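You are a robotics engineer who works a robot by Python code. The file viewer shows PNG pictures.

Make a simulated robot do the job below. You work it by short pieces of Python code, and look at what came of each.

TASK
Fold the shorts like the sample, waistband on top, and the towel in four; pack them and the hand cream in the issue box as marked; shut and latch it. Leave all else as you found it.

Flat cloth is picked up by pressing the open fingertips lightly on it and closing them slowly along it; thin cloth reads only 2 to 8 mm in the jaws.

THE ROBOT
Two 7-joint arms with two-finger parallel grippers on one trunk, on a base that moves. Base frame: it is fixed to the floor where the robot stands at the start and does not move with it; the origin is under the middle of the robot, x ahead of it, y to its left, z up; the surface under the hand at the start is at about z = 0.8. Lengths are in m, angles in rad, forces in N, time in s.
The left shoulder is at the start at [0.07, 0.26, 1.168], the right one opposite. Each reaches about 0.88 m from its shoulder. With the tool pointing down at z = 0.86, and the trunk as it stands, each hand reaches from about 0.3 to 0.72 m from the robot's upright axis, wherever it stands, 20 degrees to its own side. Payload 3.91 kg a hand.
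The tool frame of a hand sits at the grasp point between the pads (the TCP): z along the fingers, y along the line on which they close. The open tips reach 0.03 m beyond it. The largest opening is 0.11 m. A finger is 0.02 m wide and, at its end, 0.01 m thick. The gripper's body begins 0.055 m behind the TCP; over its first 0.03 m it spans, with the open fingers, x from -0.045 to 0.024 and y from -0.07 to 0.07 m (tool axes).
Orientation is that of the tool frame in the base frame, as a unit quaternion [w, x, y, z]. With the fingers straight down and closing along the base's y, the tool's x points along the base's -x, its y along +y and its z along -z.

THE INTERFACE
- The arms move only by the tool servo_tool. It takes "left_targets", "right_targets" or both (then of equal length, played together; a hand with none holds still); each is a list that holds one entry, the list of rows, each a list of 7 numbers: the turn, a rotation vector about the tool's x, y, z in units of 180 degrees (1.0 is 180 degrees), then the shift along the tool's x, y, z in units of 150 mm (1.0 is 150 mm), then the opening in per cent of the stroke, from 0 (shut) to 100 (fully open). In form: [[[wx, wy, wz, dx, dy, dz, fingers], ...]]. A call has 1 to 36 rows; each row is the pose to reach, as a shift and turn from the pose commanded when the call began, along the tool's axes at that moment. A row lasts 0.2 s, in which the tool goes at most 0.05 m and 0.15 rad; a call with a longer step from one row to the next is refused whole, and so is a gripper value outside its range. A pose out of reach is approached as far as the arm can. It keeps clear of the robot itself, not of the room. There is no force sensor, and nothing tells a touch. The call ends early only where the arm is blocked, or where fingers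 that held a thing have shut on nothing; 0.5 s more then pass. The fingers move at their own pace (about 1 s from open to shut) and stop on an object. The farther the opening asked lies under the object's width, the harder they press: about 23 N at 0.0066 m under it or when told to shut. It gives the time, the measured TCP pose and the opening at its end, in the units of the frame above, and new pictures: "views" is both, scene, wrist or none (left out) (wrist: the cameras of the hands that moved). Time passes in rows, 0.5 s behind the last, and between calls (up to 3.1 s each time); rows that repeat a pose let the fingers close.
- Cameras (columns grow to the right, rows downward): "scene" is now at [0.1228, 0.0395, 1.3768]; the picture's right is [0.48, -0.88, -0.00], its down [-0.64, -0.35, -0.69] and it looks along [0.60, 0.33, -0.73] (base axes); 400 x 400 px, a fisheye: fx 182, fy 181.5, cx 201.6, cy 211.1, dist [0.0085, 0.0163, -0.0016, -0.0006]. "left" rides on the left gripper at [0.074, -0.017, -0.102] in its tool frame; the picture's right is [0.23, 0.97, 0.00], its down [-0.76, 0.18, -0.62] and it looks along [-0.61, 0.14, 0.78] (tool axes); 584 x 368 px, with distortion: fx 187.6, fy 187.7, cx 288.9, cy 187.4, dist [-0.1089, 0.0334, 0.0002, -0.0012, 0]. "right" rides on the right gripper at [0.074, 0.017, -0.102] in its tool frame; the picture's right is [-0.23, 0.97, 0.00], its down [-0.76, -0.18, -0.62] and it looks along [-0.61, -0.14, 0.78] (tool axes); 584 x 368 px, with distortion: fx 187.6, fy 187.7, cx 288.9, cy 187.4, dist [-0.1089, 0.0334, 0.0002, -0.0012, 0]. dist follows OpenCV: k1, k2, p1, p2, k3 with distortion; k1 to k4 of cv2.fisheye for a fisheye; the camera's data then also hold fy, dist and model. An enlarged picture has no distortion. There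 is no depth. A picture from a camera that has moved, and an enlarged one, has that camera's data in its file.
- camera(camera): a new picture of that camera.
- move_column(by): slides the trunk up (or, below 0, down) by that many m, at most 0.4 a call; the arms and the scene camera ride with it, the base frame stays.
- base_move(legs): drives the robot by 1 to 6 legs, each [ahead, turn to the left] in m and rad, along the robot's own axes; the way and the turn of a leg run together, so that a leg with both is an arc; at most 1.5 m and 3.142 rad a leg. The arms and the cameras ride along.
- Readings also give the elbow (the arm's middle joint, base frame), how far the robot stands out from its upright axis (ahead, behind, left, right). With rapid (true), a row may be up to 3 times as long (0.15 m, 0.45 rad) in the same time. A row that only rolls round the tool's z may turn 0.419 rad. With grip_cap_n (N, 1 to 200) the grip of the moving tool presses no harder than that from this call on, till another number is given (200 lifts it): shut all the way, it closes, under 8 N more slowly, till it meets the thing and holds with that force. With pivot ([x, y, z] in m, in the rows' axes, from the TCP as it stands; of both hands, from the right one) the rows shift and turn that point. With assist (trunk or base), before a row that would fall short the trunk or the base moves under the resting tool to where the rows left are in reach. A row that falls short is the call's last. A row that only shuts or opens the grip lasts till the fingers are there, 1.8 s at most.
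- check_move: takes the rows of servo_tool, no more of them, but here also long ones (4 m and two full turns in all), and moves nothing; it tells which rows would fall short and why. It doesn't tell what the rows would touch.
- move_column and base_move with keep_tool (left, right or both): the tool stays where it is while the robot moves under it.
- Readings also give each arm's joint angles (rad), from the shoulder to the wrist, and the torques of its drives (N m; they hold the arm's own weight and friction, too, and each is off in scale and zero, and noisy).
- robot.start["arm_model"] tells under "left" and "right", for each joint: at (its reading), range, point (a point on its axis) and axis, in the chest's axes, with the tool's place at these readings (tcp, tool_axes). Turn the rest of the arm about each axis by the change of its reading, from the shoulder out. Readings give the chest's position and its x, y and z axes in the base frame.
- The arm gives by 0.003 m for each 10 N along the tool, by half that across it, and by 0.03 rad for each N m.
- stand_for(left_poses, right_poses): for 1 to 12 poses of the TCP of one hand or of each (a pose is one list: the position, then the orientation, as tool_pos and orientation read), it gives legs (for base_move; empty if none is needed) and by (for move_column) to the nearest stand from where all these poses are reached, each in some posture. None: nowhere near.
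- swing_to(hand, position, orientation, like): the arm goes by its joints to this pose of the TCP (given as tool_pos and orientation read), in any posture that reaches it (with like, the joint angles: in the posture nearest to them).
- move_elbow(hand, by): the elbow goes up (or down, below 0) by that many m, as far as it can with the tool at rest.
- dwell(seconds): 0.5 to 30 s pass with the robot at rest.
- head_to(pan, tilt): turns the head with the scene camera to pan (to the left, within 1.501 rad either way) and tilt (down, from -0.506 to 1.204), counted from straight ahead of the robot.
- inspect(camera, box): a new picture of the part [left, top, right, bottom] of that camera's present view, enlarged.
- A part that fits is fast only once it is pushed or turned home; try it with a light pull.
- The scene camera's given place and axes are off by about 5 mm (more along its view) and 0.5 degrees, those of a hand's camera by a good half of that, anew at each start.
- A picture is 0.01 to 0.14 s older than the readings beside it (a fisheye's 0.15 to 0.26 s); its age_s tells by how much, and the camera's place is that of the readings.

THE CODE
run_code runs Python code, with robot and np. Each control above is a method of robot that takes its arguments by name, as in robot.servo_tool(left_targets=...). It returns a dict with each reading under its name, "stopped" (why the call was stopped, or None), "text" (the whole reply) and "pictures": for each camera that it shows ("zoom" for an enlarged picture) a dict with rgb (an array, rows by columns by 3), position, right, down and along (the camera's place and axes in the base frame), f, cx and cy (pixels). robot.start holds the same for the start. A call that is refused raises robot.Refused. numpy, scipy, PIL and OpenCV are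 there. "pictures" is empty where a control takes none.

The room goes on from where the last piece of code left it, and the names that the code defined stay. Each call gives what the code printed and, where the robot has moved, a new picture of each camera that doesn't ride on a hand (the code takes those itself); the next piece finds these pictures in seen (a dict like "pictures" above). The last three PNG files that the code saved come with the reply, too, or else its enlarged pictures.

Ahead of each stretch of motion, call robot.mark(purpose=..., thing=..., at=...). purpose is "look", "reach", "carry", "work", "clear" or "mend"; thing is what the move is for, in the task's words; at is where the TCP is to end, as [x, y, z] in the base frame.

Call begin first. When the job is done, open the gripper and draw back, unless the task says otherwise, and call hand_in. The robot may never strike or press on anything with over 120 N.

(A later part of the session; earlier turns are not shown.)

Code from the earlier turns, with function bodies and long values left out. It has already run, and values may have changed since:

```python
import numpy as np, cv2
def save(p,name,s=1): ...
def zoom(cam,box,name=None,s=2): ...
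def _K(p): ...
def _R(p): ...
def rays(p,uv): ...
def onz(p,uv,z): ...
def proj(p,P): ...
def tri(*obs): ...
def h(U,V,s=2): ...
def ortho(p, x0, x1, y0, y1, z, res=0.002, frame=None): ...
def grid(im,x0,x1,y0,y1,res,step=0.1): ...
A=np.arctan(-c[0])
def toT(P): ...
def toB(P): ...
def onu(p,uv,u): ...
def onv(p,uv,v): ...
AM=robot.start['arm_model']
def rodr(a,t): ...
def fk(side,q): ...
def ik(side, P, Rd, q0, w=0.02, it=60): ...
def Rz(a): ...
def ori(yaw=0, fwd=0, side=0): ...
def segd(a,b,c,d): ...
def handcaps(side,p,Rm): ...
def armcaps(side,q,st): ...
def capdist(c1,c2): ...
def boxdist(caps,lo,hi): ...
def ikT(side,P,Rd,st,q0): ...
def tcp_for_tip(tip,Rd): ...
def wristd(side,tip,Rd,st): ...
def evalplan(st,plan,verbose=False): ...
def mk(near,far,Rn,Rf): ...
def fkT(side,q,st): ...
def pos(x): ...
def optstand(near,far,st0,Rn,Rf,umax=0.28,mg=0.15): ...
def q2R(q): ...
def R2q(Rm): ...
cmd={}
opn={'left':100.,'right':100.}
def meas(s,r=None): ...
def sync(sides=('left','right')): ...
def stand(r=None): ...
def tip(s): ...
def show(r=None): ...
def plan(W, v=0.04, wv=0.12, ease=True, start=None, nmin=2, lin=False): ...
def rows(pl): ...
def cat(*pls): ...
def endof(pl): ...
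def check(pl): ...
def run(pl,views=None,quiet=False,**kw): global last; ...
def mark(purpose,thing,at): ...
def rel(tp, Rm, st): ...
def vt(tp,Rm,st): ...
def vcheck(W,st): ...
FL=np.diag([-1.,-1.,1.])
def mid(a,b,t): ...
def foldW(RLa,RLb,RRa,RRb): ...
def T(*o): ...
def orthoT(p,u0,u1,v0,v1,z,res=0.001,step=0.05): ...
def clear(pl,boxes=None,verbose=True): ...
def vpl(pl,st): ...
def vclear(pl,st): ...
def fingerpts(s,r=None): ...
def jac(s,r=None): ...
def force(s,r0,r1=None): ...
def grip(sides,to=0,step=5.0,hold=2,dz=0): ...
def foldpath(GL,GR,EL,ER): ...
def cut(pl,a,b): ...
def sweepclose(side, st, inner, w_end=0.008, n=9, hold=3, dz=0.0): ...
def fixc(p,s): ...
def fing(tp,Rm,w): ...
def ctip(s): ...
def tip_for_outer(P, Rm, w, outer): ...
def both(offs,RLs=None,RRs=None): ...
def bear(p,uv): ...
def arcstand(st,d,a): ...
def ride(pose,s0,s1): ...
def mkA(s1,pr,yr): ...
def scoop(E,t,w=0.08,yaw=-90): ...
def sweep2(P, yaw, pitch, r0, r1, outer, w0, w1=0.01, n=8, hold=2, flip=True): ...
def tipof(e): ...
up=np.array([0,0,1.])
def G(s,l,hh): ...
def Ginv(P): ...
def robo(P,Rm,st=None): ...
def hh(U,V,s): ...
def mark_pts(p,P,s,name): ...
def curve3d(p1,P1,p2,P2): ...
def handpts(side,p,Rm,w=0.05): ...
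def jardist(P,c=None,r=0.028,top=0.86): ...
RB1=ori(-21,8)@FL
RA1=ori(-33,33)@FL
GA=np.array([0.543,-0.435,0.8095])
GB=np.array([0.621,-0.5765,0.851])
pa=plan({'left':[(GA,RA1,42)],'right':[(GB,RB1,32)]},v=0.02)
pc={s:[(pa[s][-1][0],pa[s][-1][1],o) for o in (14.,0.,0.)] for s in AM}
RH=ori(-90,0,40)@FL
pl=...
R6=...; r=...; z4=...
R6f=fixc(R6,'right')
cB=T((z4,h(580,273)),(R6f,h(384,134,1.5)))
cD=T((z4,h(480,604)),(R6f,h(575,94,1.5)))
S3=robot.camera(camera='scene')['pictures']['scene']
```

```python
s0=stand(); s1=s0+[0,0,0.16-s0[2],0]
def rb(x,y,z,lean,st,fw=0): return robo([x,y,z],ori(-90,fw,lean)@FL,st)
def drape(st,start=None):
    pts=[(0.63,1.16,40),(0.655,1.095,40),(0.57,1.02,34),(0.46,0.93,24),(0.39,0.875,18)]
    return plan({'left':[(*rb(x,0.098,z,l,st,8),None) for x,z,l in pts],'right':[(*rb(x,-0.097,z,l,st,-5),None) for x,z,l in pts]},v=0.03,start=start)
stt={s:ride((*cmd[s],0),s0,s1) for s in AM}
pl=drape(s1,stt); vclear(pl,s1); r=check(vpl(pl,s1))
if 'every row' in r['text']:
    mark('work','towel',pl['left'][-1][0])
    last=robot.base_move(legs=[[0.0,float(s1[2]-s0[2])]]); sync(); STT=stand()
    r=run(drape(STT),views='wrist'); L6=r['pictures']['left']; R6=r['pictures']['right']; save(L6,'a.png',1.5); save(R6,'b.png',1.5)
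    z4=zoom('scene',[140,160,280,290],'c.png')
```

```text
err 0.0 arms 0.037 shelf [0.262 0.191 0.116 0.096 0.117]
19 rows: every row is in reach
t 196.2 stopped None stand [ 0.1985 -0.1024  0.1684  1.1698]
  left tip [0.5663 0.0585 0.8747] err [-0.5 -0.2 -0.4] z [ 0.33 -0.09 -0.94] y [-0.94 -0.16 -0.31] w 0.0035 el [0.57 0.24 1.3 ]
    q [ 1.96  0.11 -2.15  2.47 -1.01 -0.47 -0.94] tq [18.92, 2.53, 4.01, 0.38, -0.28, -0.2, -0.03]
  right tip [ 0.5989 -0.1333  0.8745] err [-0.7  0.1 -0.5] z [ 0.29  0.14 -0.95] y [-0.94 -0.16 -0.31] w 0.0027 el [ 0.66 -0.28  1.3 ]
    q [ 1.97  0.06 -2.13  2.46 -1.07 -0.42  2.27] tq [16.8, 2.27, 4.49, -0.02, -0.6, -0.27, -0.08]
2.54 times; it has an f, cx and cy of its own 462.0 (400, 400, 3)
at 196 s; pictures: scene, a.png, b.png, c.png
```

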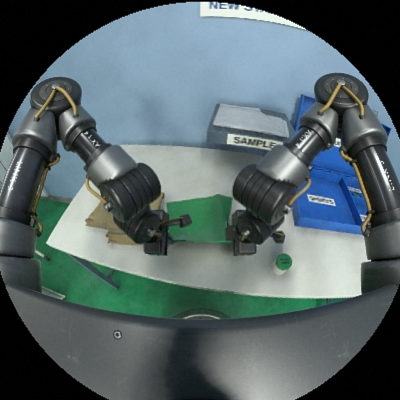

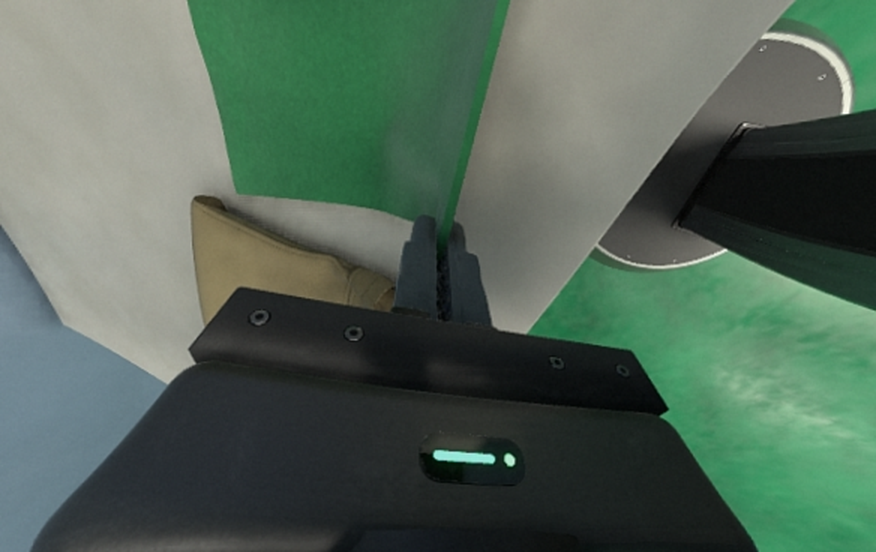

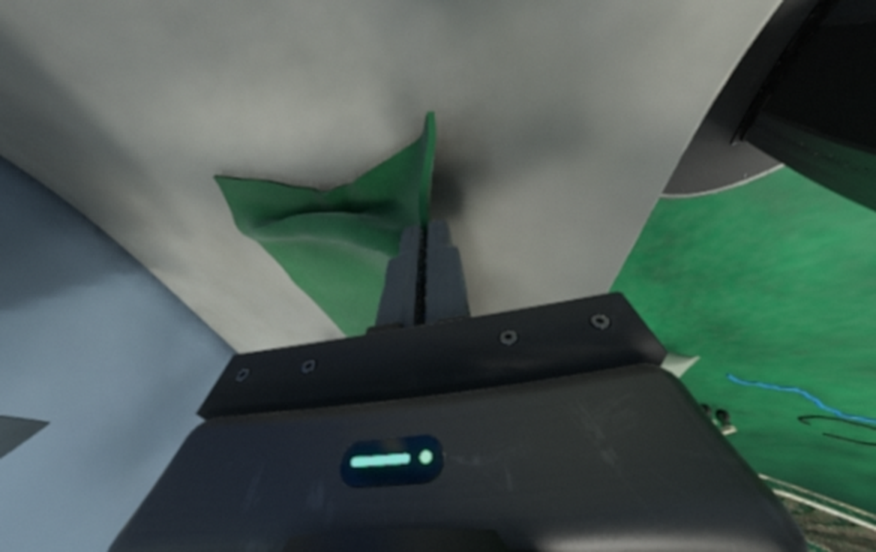

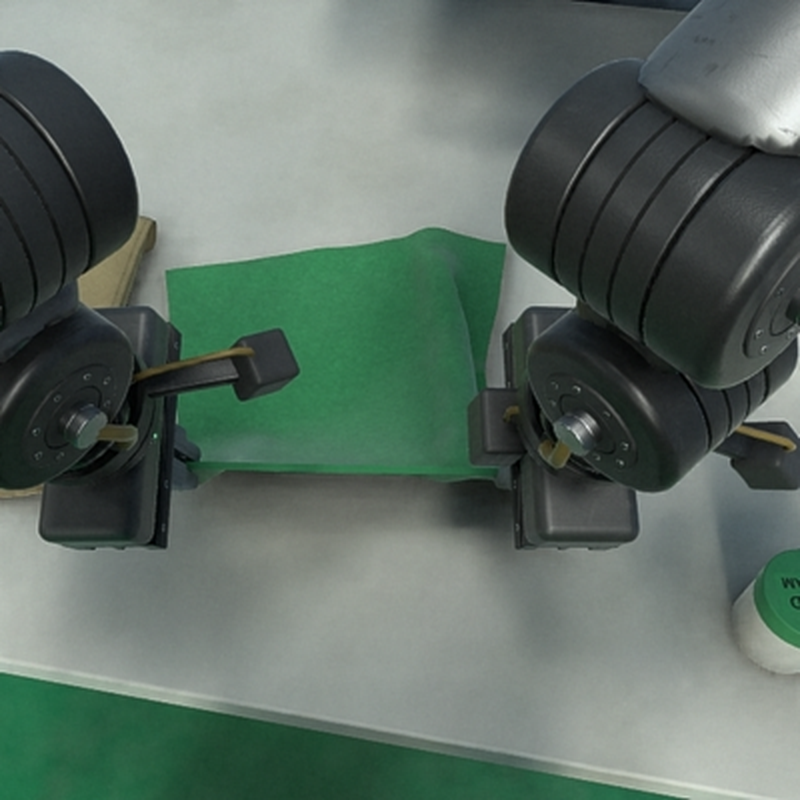

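```python
def toRb(P,st=None):
    st=STT if st is None else st; return (np.array(P)-[st[0],st[1],0])@Rz(st[2])
def orthoR(p,x0,x1,y0,y1,z,res=0.0006,st=None):
    st=STT if st is None else st; return grid(ortho(p,x0,x1,y0,y1,z,res=res,frame=(toB([st[0],st[1],0])[:2],A+st[2])),x0,x1,y0,y1,res,0.05)
L6f=fixc(L6,'left'); R6f=fixc(R6,'right')
save(orthoR(z4,0.3,0.75,-0.28,0.22,0.803),'a.png')
print('far L',toRb(toT(onz(z4,h(166,271),0.803))),toRb(toT(onz(L6f,h(237,193,1.5),0.803))))
print('far R',toRb(toT(onz(z4,h(505,243),0.803))),toRb(toT(onz(R6f,h(215,176,1.5),0.803))),toRb(T((z4,h(505,243)),(R6f,h(215,176,1.5)))[0]))
print('ridge',toRb(T((z4,h(430,228)),(R6f,h(243,234,1.5)))[0]))
print('edge R',toRb(toT(onz(R6f,h(322,189,1.5),0.803))))
zR=zoom('right',[130,60,310,220],'b.png',2)
print(toRb(ctip('left')),toRb(ctip('right')))
```

```text
far L [0.6213 0.1477 0.803 ] [0.6118 0.1455 0.803 ]
far R [ 0.6521 -0.1315  0.803 ] [ 0.6391 -0.1284  0.803 ] [ 0.6519 -0.1292  0.7988]
ridge [ 0.6531 -0.0652  0.8145]
edge R [ 0.513  -0.0999  0.803 ]
2.14 times; it has an f, cx and cy of its own 400.9 (372, 584, 3)
[0.39  0.098 0.875] [ 0.39  -0.097  0.875]
at 196 s; pictures: a.png, b.png
```

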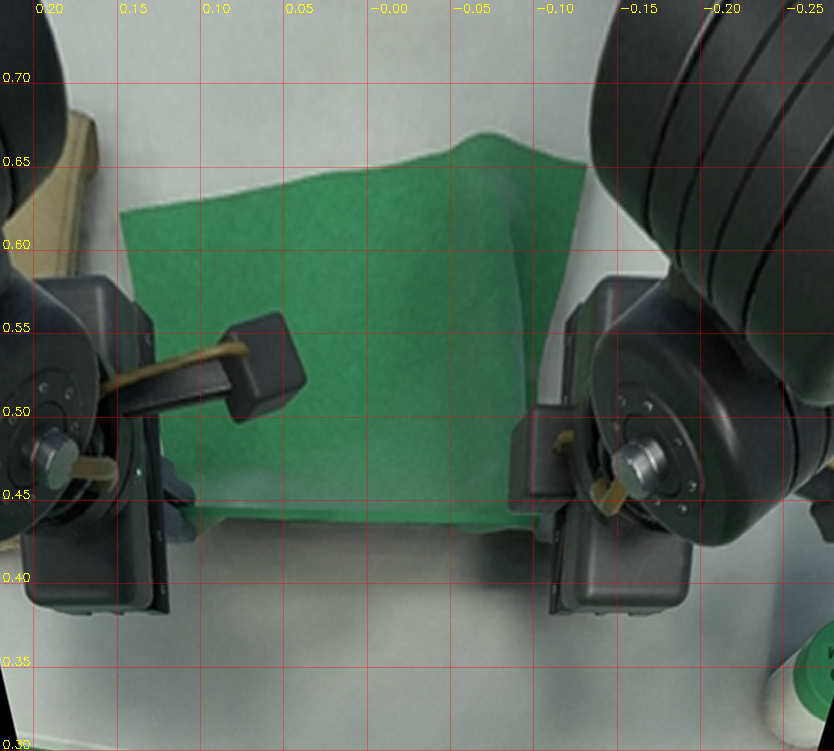

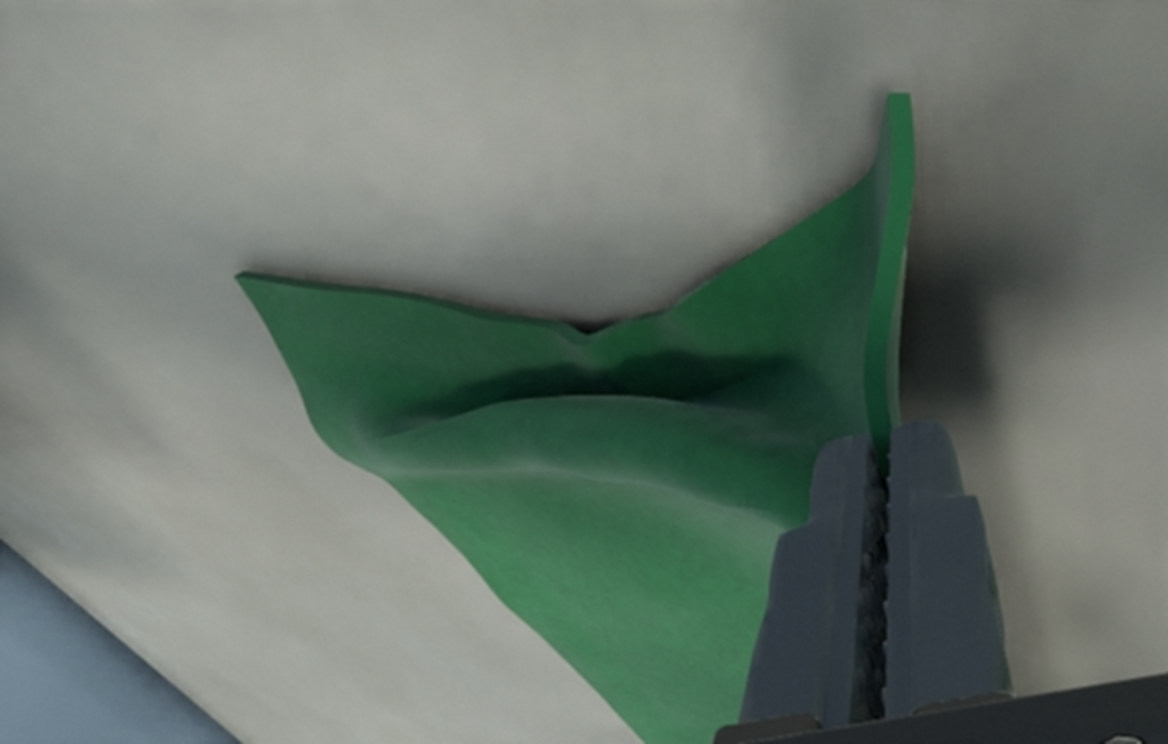

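```python
r0=last; yR=Rz(STT[2])@np.array([0,-1,0.])
mark('work','towel',cmd['right'][0]+0.06*yR)
p_=cmd['right']
pl={'right':[(p_[0],p_[1],0.)]*2+[(p_[0]+yR*d,p_[1],0.) for d in (0.003,0.008,0.014)]}
r=run(pl,views='wrist',grip_cap_n=2.0); print(force('right',r0),force('left',r0))
zR=zoom('right',[130,60,340,220],'b.png',1.5)
L6=robot.camera(camera='left')['pictures']['left']; save(L6,'a.png',1.5)
```

```text
t 197.6 stopped None stand [ 0.1986 -0.1027  0.1684  1.1709]
  left tip [0.5671 0.0575 0.8751] err [ 0.3 -1.2  0. ] z [ 0.33 -0.09 -0.94] y [-0.94 -0.16 -0.31] w 0.0035 el [0.57 0.24 1.3 ]
    q [ 1.96  0.11 -2.15  2.47 -1.   -0.47 -0.94] tq [18.05, 2.08, 2.86, 0.75, -0.92, 0.11, 0.1]
  right tip [ 0.6014 -0.1465  0.8751] err [-0.4  0.6  0.2] z [ 0.29  0.14 -0.95] y [-0.94 -0.16 -0.31] w 0.0038 el [ 0.66 -0.3   1.3 ]
    q [ 1.97  0.1  -2.15  2.48 -1.04 -0.43  2.22] tq [17.24, 2.79, 3.49, 0.51, -1.03, 0.22, -0.1]
[-0.1  3.2 -1.5] [ 0.4 -1.5  3. ]
2.14 times; it has an f, cx and cy of its own 400.9 (372, 584, 3)
at 198 s; pictures: scene, b.png, a.png
```

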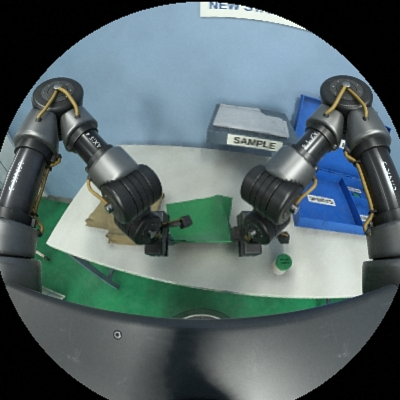

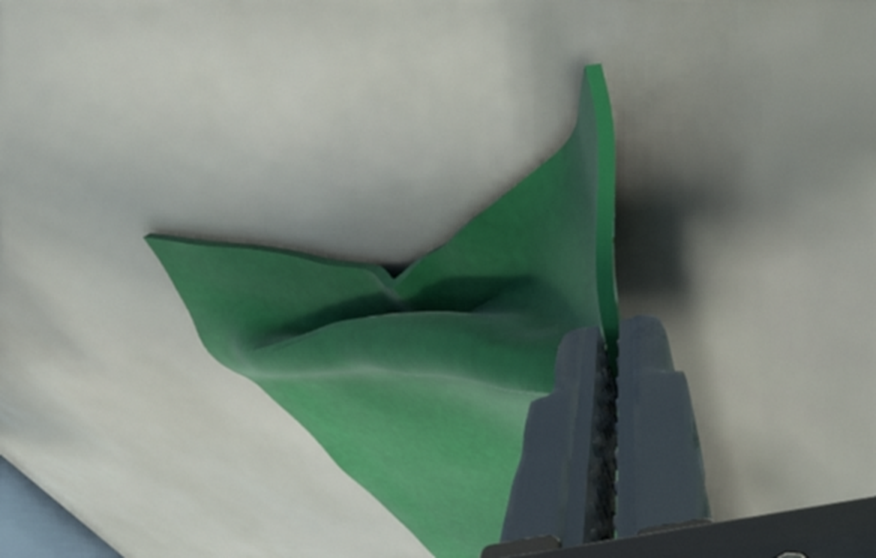

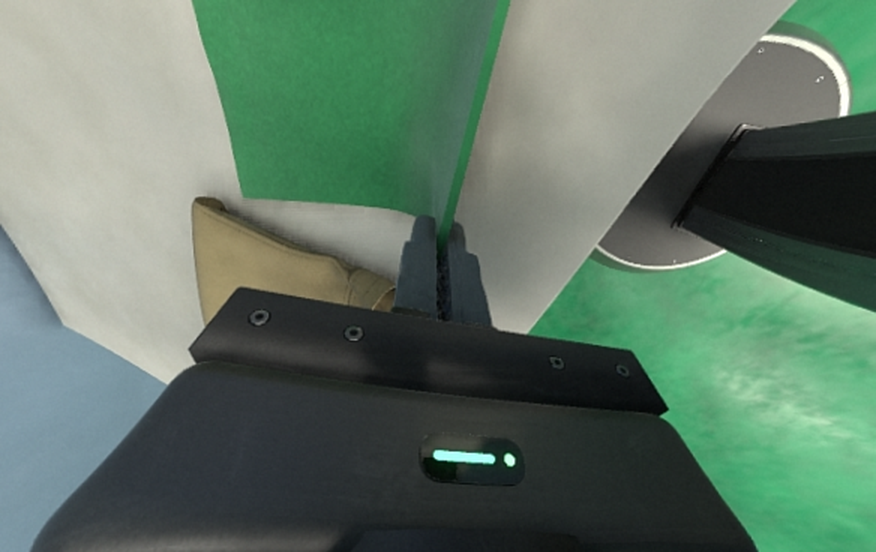

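```python
def intool(s,p,uv,y=0.0):
    P,Rm=np.array(last[s+'_tool_pos']),q2R(last[s+'_orientation']); o=Rm.T@(p['position']-P); d=Rm.T@rays(p,uv)[0]; return o,d
o,d=intool('right',fixc(zR,'right'),h(594,65,1.5)); print([(z,(o+d*(z-o[2])/d[2]).round(4).tolist()) for z in (0.0,0.015,0.03)])
p_=cmd['right']; pl={'right':[(p_[0]+yR*d,p_[1],0.) for d in np.linspace(0.005,0.03,6)]}
r=run(pl,views='wrist'); print(force('right',r0),force('left',r0))
zR=zoom('right',[130,60,340,220],'b.png',1.5)
L6=robot.camera(camera='left')['pictures']['left']; save(L6,'a.png',1.5)
```

```text
[(0.0, [0.0639, 0.0124, 0.0]), (0.015, [0.0625, 0.0113, 0.015]), (0.03, [0.0611, 0.0102, 0.03])]
!! time_s: 203.4
left_tool_pos: [0.4821, 0.2858, 0.9032]
left_orientation: [-0.106, 0.865, -0.472, 0.136]
left_gripper_width: 0.0038
left_joint angles: [1.962, 0.113, -2.15, 2.471, -1.007, -0.475, -0.944]
left_joint torques: [17.66, 2.63, 3.76, 0.6, -0.18, -0.36, -0.02]
left_elbow: [0.422, 0.457, 1.3]
right_tool_pos: [0.6201, 0.0813, 0.9037]
right_orientation: [-0.157, 0.875, -0.458, 0.035]
right_gripper_width: 0.0
right_joint angles: [2.093, 0.096, -2.381, 2.508, -0.791, -0.499, 2.119]
right_joint torques: [16.15, 1.89, 4.16, 0.26, -0.31, -0.37, -0.07]
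right_elbow: [0.716, -0.011, 1.34]
right joints allow a turn about the tool's z of: [0.873, -5.061]
trunk travel left (down, up): [-0.681, 0.259]
robot x, y, heading: [0.2233, -0.0122, 0.594]
stands out: [0.51, 0.28, 0.36, 0.36]
chest position: [0.2235, -0.0117, 1.1709]
chest axes: [[0.8292, 0.5589, -0.0004], [-0.5589, 0.8292, 0.0003], [0.0005, 0.0, 1.0]]
head pan, tilt: [0.0, 0.902]
stopped in row 6 (right hand): the held thing left the tool; the commanded pose is now the measured one
t 203.4 stopped stopped in row 6 (right hand): the held thing left the tool; the commanded pose is now the measured one stand [ 0.1988 -0.1028  0.1684  1.1709]
  left tip [0.5669 0.0591 0.875 ] err [ 0.1  0.3 -0.1] z [ 0.33 -0.09 -0.94] y [-0.94 -0.16 -0.31] w 0.0038 el [0.57 0.24 1.3 ]
    q [ 1.96  0.11 -2.15  2.47 -1.01 -0.48 -0.94] tq [17.66, 2.63, 3.76, 0.6, -0.18, -0.36, -0.02]
  right tip [ 0.6071 -0.1773  0.8753] err [0. 0. 0.] z [ 0.29  0.14 -0.95] y [-0.94 -0.16 -0.31] w 0.0 el [ 0.65 -0.31  1.34]
    q [ 2.09  0.1  -2.38  2.51 -0.79 -0.5   2.12] tq [16.15, 1.89, 4.16, 0.26, -0.31, -0.37, -0.07]
[ 0.5 -0.1  1.9] [0.2 0.4 3.1]
2.14 times; it has an f, cx and cy of its own 400.9 (372, 584, 3)
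at 203 s; pictures: scene, b.png, a.png
```

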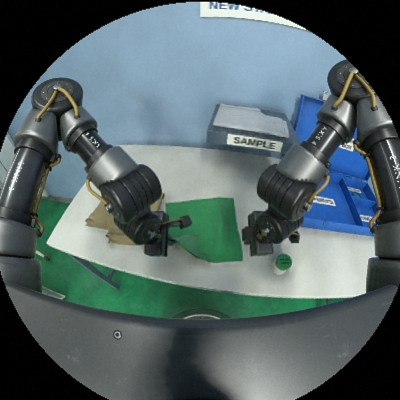

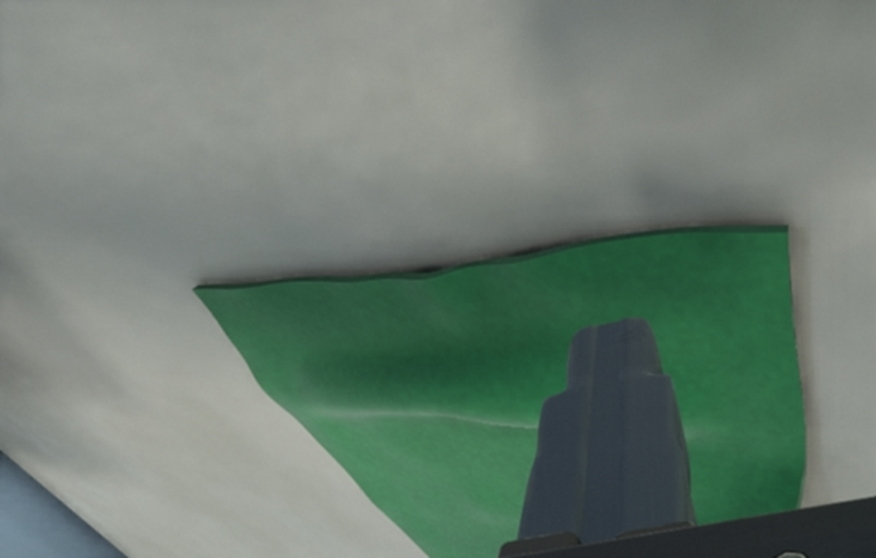

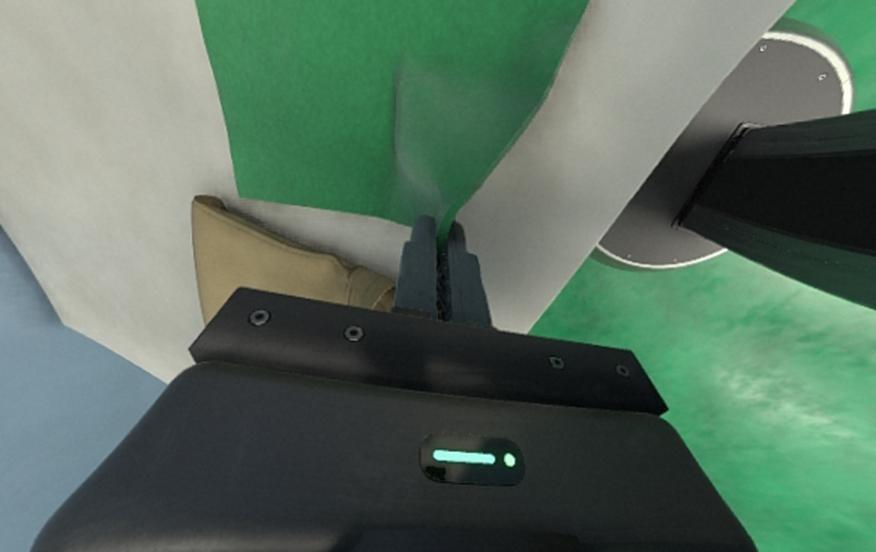

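```python
opn['right']=0.
z4=zoom('scene',[150,185,270,285],'a.png'); save(orthoR(z4,0.28,0.72,-0.25,0.2,0.803),'b.png')
zRf=fixc(zR,'right'); L6f=fixc(L6,'left')
print('B',toRb(toT(onz(zRf,h(788,231,1.5),0.803))),'D',toRb(toT(onz(zRf,h(194,288,1.5),0.803))),'mid',toRb(toT(onz(zRf,[h(430,275,1.5),h(650,235,1.5),h(804,470,1.5)],0.803))))
print('C',toRb(toT(onz(L6f,h(238,197,1.5),0.803))))
```

```text
3.03 times; it has an f, cx and cy of its own 551.1 (400, 400, 3)
B [ 0.357  -0.1357  0.803 ] D [ 0.6379 -0.1322  0.803 ] mid [[ 0.4985 -0.1298  0.803 ]
 [ 0.4023 -0.1384  0.803 ]
 [ 0.3554 -0.0252  0.803 ]]
C [0.6117 0.15   0.803 ]
at 203 s; pictures: a.png, b.png
```

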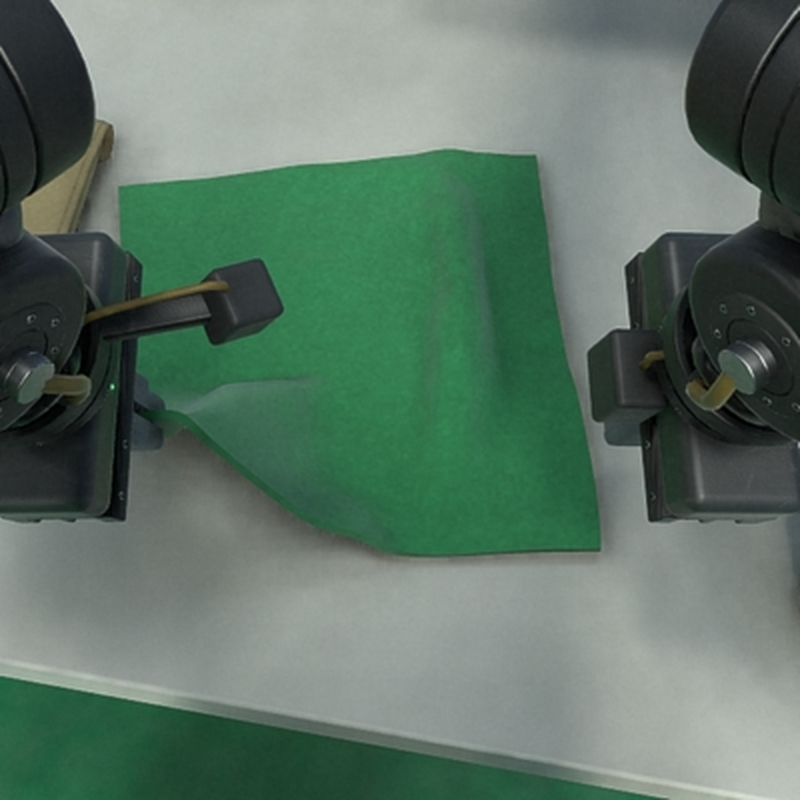

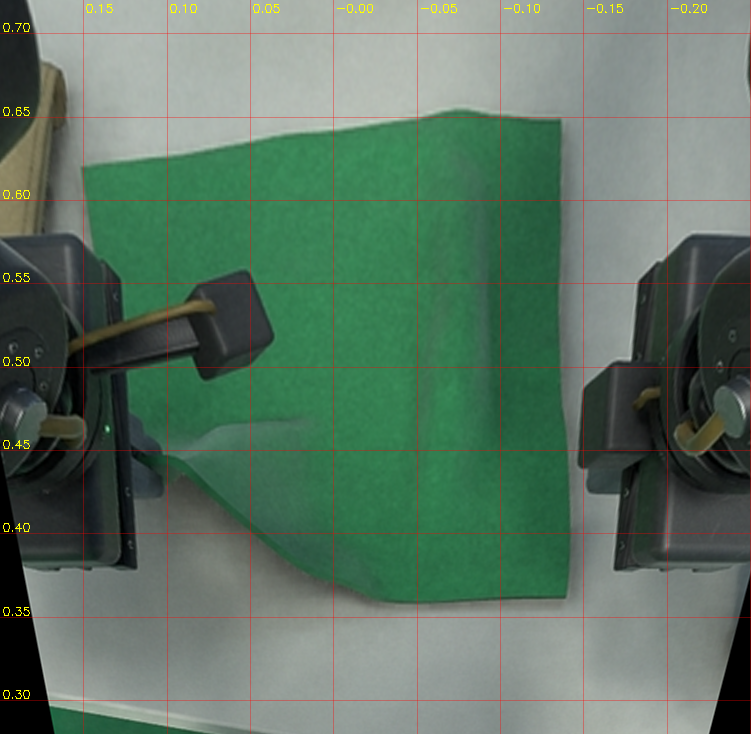

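```python
def fromRb(P,st=None): return robo(P,np.eye(3),STT if st is None else st)[0]
hd=np.degrees(STT[2]); xR=Rz(STT[2])@np.array([1.,0,0])
def sweep3(P,yaw,fwd,r0,r1,outer,w0,w1=0.008,n=7,hold=2): return sweep2(P,yaw,fwd,r0,r1,outer,w0,w1,n,hold)
sR,cR=sweep3(fromRb([0.350,-0.115,0.7983]),hd-90,5,4,10,-xR,0.042)
pa=plan({'right':[(tipof(sR)+[0,0,0.03],sR[1],sR[2]),(tipof(sR),None,None)]},v=0.018,nmin=7)
print(toRb(tipof(sR)),min(jardist(handpts('right',p,Rm),np.array([0.556,-0.305]),0.033,0.873) for p,Rm,o in pa['right']))
pl=cat(pa,{'right':cR}); clear(pl); r=check(pl)
if 'every row' in r['text']:
    mark('reach','towel',sR[0])
    r=run(pl,views='wrist',grip_cap_n=200); zR=zoom('right',[160,60,400,220],'b.png',1.5)
```

```text
[ 0.3709 -0.125   0.8006] 0.049361495800242024
ik err 0.0002 arms 0.072 at 6 boxes [0.245] at [6] of 16
16 rows: every row is in reach
t 211.6 stopped None stand [ 0.1967 -0.1027  0.1684  1.1714]
  left tip [0.5653 0.059  0.8758] err [-1.5  0.2  0.7] z [ 0.33 -0.09 -0.94] y [-0.94 -0.16 -0.31] w 0.0038 el [0.57 0.24 1.3 ]
    q [ 1.96  0.11 -2.15  2.47 -1.01 -0.48 -0.94] tq [18.41, 1.77, 3.96, 0.25, -0.13, -0.4, 0.0]
  right tip [ 0.5976 -0.1614  0.8031] err [-4.1 -0.2  3.3] z [ 0.17 -0.05 -0.98] y [-0.97 -0.17 -0.16] w 0.0086 el [ 0.68 -0.27  1.24]
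    q [ 1.81  0.03 -2.25  2.26 -1.05 -0.3   2.11] tq [18.42, 2.22, 3.78, -3.26, -1.1, -1.89, 0.07]
2.16 times; it has an f, cx and cy of its own 405.2 (372, 584, 3)
at 212 s; pictures: scene, b.png
```

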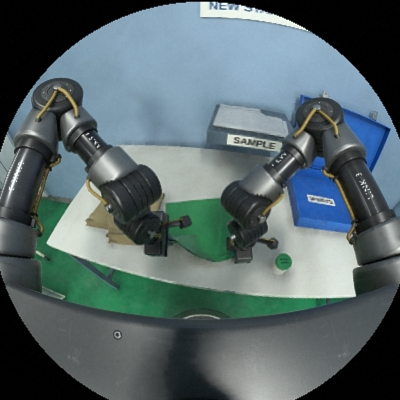

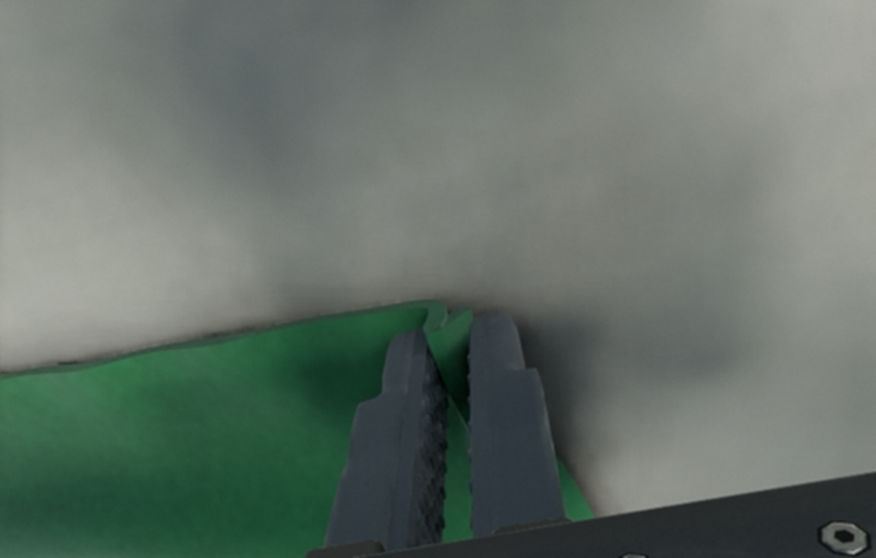

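```python
C0=np.array([0.612,0.150,0.80]); tX=np.array([np.cos(0.098),np.sin(0.098),0]); tY=np.array([-tX[1],tX[0],0]); ty=hd+5.6
def TW(s,l,hh): return fromRb(C0+s*tX+l*tY+hh*up)
def TWinv(P): d=toRb(P)-C0; return np.stack([d@tX,d@tY,d[...,2]],-1)
def ot(lean,fw=0): return ori(ty-90,fw,lean)@FL
pl=plan({'left':[(TW(-0.228,-0.018,0.075),ot(18,8),None),(TW(-0.15,-0.015,0.122),ot(5,8),None),(TW(-0.088,-0.015,0.082),ot(-5,8),None),(TW(-0.036,-0.015,0.028),ot(-12,8),None)],
         'right':[(TW(-0.238,-0.272,0.055),ot(10,0),None),(TW(-0.155,-0.274,0.103),ot(4,0),None),(TW(-0.105,-0.274,0.072),ot(0,0),None),(TW(-0.06,-0.274,0.03),ot(-3,0),None)]},v=0.025)
vclear(pl,stand()); r=check(pl)
if 'every row' in r['text']:
    mark('work','towel',pl['left'][-1][0])
    r=run(pl,views='wrist'); L6=r['pictures']['left']; R6=r['pictures']['right']; save(L6,'a.png',1.5); save(R6,'b.png',1.5)
    z4=zoom('scene',[150,170,260,260],'c.png')
```

```text
err 0.0 arms 0.077 shelf [0.21  0.053 0.055 0.067 0.085]
16 rows: every row is in reach
t 215.9 stopped None stand [ 0.1985 -0.1024  0.1684  1.173 ]
  left tip [0.7463 0.124  0.8288] err [0.1 0.7 0.7] z [-0.16 -0.2  -0.97] y [-0.94 -0.26  0.21] w 0.0035 el [0.58 0.28 1.22]
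    q [ 1.74  0.19 -2.22  1.26 -0.95  0.58 -1.88] tq [26.98, 1.4, 5.16, -2.41, 0.21, 0.21, 0.0]
  right tip [ 0.7913 -0.1331  0.8307] err [ 0.1 -0.5  0.7] z [-0.05 -0.01 -1.  ] y [-0.96 -0.27  0.05] w 0.0043 el [ 0.68 -0.31  1.24]
    q [ 1.79  0.13 -2.24  1.38 -1.    0.38  1.17] tq [23.93, 0.75, 5.85, -3.21, -0.26, 0.01, -0.08]
3.44 times; it has an f, cx and cy of its own 626.3 (400, 400, 3)
at 216 s; pictures: scene, a.png, b.png, c.png
```

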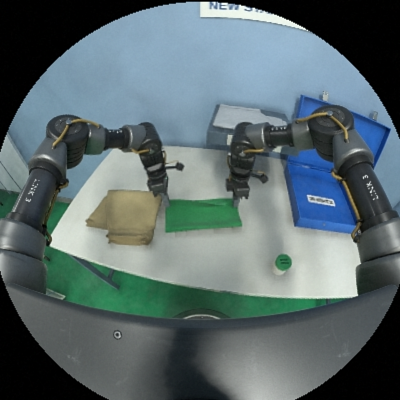

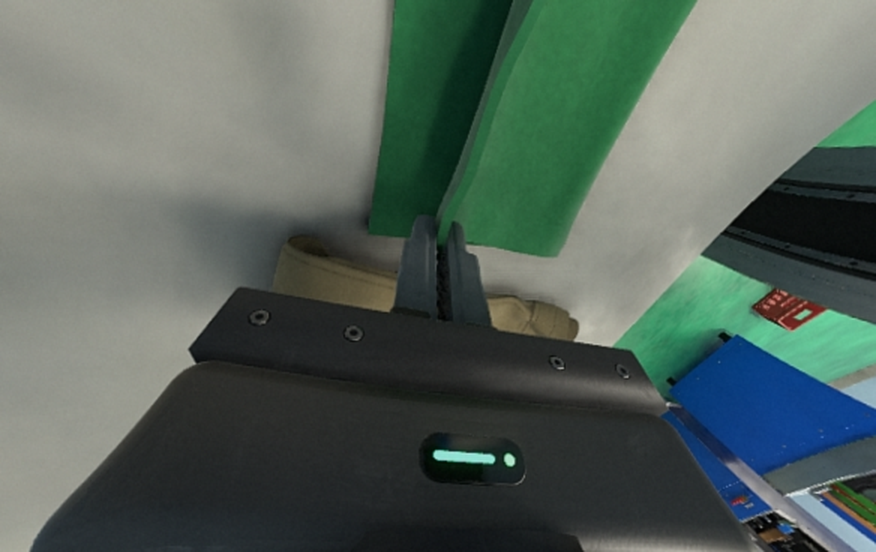

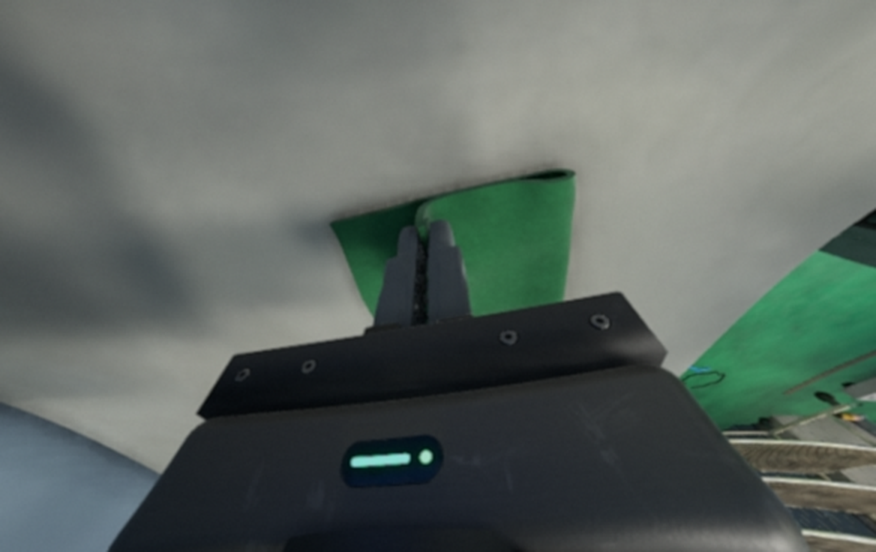

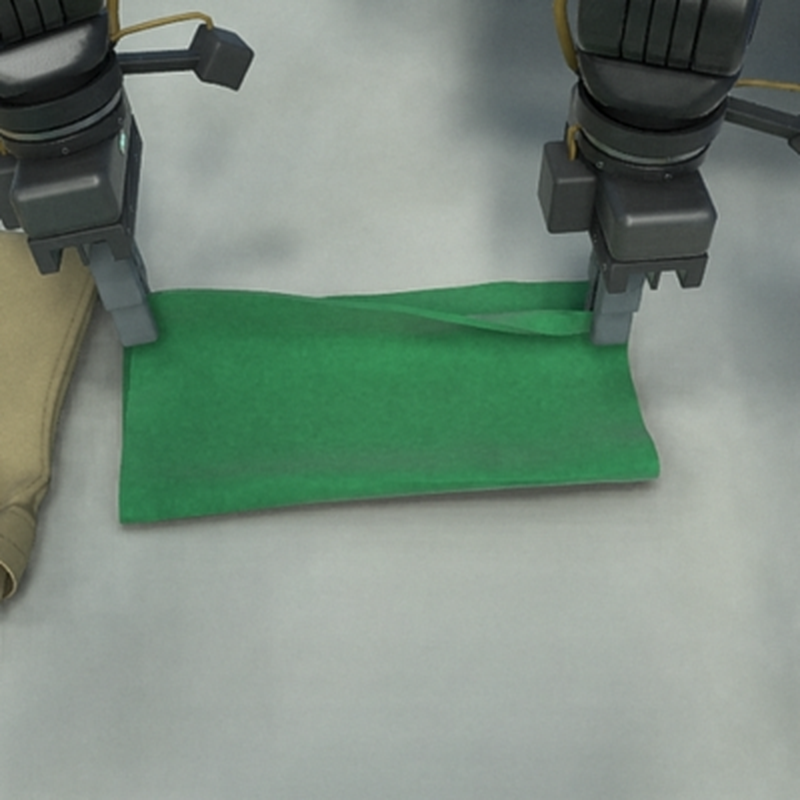

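```python
L6f=fixc(L6,'left'); R6f=fixc(R6,'right')
print('L corner',TWinv(toT(onz(L6f,h(369,234,1.5),0.803))),'fold',TWinv(toT(onz(L6f,[h(558,256,1.5),h(620,120,1.5),h(690,8,1.5)],0.808))))
print('R corner',TWinv(toT(onz(R6f,h(331,224,1.5),0.803))),'fold',TWinv(toT(onz(R6f,[h(575,174,1.5),h(566,295,1.5)],0.808))))
```

```text
L corner [-0.0011  0.001   0.003 ] fold [[-0.1389 -0.0024  0.008 ]
 [-0.1388 -0.0972  0.008 ]
 [-0.1486 -0.1522  0.008 ]]
R corner [-0.001  -0.2854  0.003 ] fold [[-0.1489 -0.2831  0.008 ]
 [-0.1489 -0.1886  0.008 ]]
at 216 s; pictures: none, as the robot has not moved
```

```python
p1=plan({'left':[(TW(-0.034,-0.015,0.02),None,None)],'right':[(TW(-0.042,-0.274,0.022),None,None)]},v=0.01)
po={s:[(p1[s][-1][0],p1[s][-1][1],22.)] for s in AM}
RL5=ori(ty,15,-6)@FL
p3=plan({'left':[(TW(-0.005,-0.012,0.024),ot(-8,8),None),(TW(0.01,-0.008,0.06),ot(0,8),None),(TW(-0.07,-0.005,0.075),RL5,40)],
         'right':[(TW(-0.012,-0.274,0.022),ot(2,0),None),(TW(0.008,-0.278,0.05),ot(10,0),None),(TW(-0.12,-0.40,0.16),ori(ty-45,10,0)@FL,40)]},v=0.03,wv=0.14,start=endof(po))
pl=cat(p1,po,p3); vclear(pl,stand()); r=check(pl)
print(min(jardist(handpts('right',p,Rm),np.array([0.556,-0.305]),0.033,0.873) for p,Rm,o in pl['right']))
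if 'every row' in r['text']:
    run(p1,quiet=True); mark('reach','towel',pl['left'][-1][0])
    r=run(cat(po,p3),views='wrist'); L6=r['pictures']['left']; save(L6,'a.png',2)
    z4=zoom('scene',[150,175,255,255],'b.png'); save(orthoR(z4,0.4,0.72,-0.2,0.22,0.806,0.0005),'c.png')
```

```text
err 0.0 arms 0.13 shelf [ 0.196  0.025  0.022 -0.003  0.018]
21 rows: every row is in reach
0.17322069331267204
t 222.1 stopped None stand [ 0.1987 -0.1023  0.1684  1.1712]
  left tip [0.7111 0.1245 0.8756] err [0.4 0.4 0.6] z [ 0.28 -0.03 -0.96] y [ 0.26 -0.96  0.11] w 0.0427 el [0.55 0.35 1.22]
    q [ 1.73  0.41 -1.85  1.91 -1.22 -0.2   0.02] tq [22.89, 1.5, 6.55, -0.84, 0.24, -0.16, -0.04]
  right tip [ 0.7665 -0.2701  0.9606] err [-0.  -0.1  0.6] z [ 0.15 -0.09 -0.98] y [-0.49 -0.87  0.  ] w 0.0424 el [ 0.63 -0.44  1.34]
    q [ 2.14  0.48 -2.21  1.93 -1.15  0.2   0.47] tq [20.1, -1.32, 6.86, -3.13, -0.35, -0.18, 0.0]
3.64 times; it has an f, cx and cy of its own 661.8 (400, 400, 3)
at 222 s; pictures: scene, a.png, b.png, c.png
```

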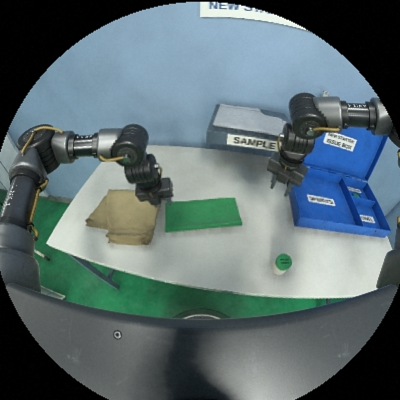

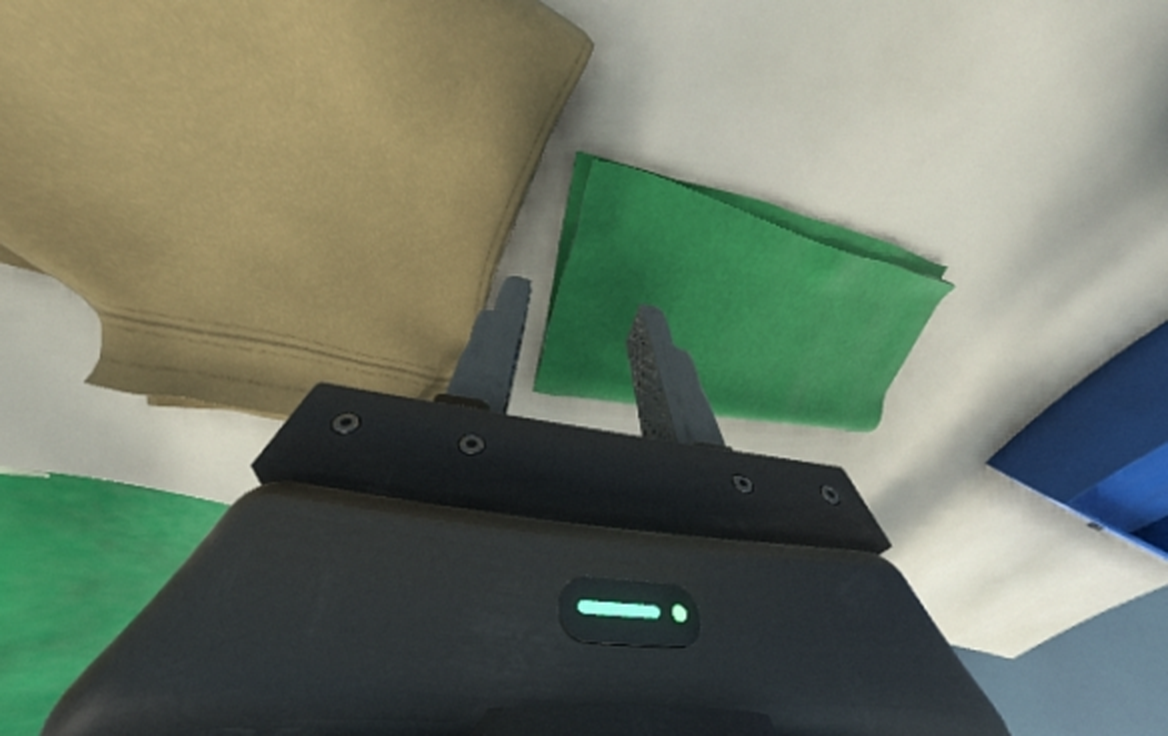

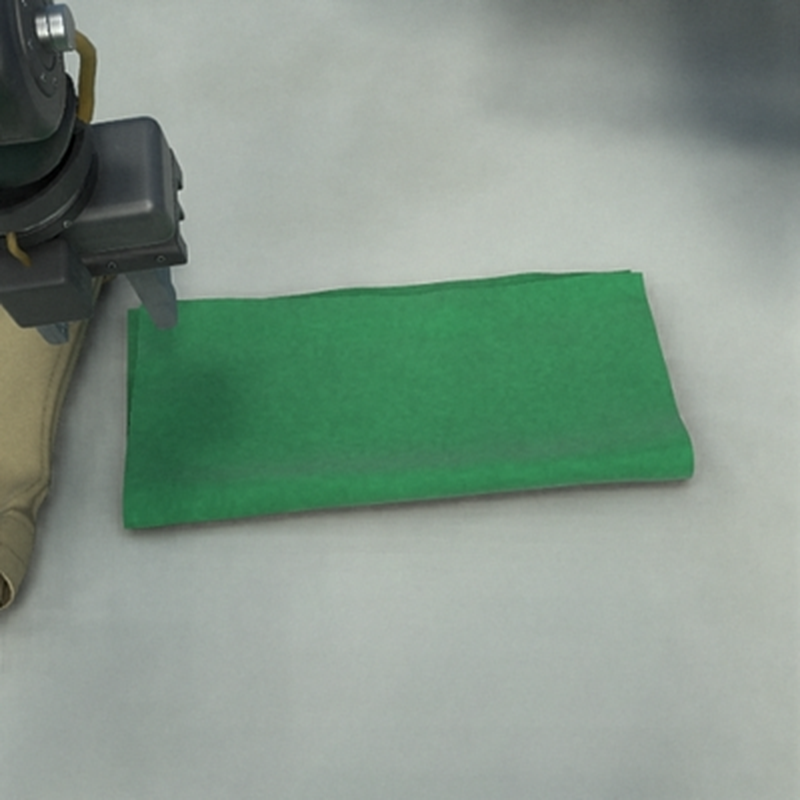

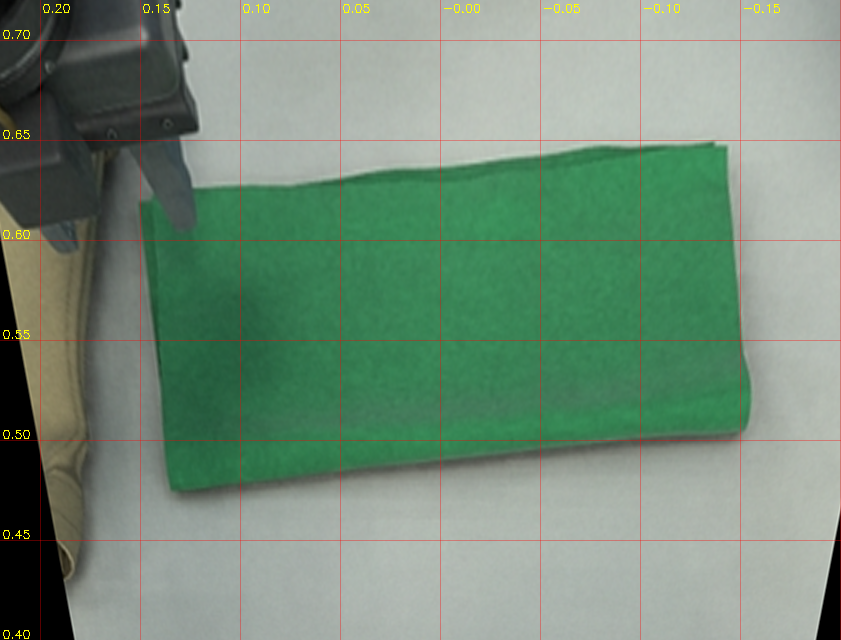

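```python
ps=robot.camera(camera='scene')['pictures']['scene']
pl_=robot.camera(camera='left')['pictures']['left']
pr_=robot.camera(camera='right')['pictures']['right']
from PIL import Image
Image.fromarray(ps['rgb']).resize((1000,1000),Image.LANCZOS).save('s.png')
Image.fromarray(pl_['rgb']).resize((1168,736),Image.LANCZOS).save('l.png')
Image.fromarray(pr_['rgb']).resize((1168,736),Image.LANCZOS).save('r.png')
```

```text
at 222 s; pictures: s.png, l.png, r.png
```

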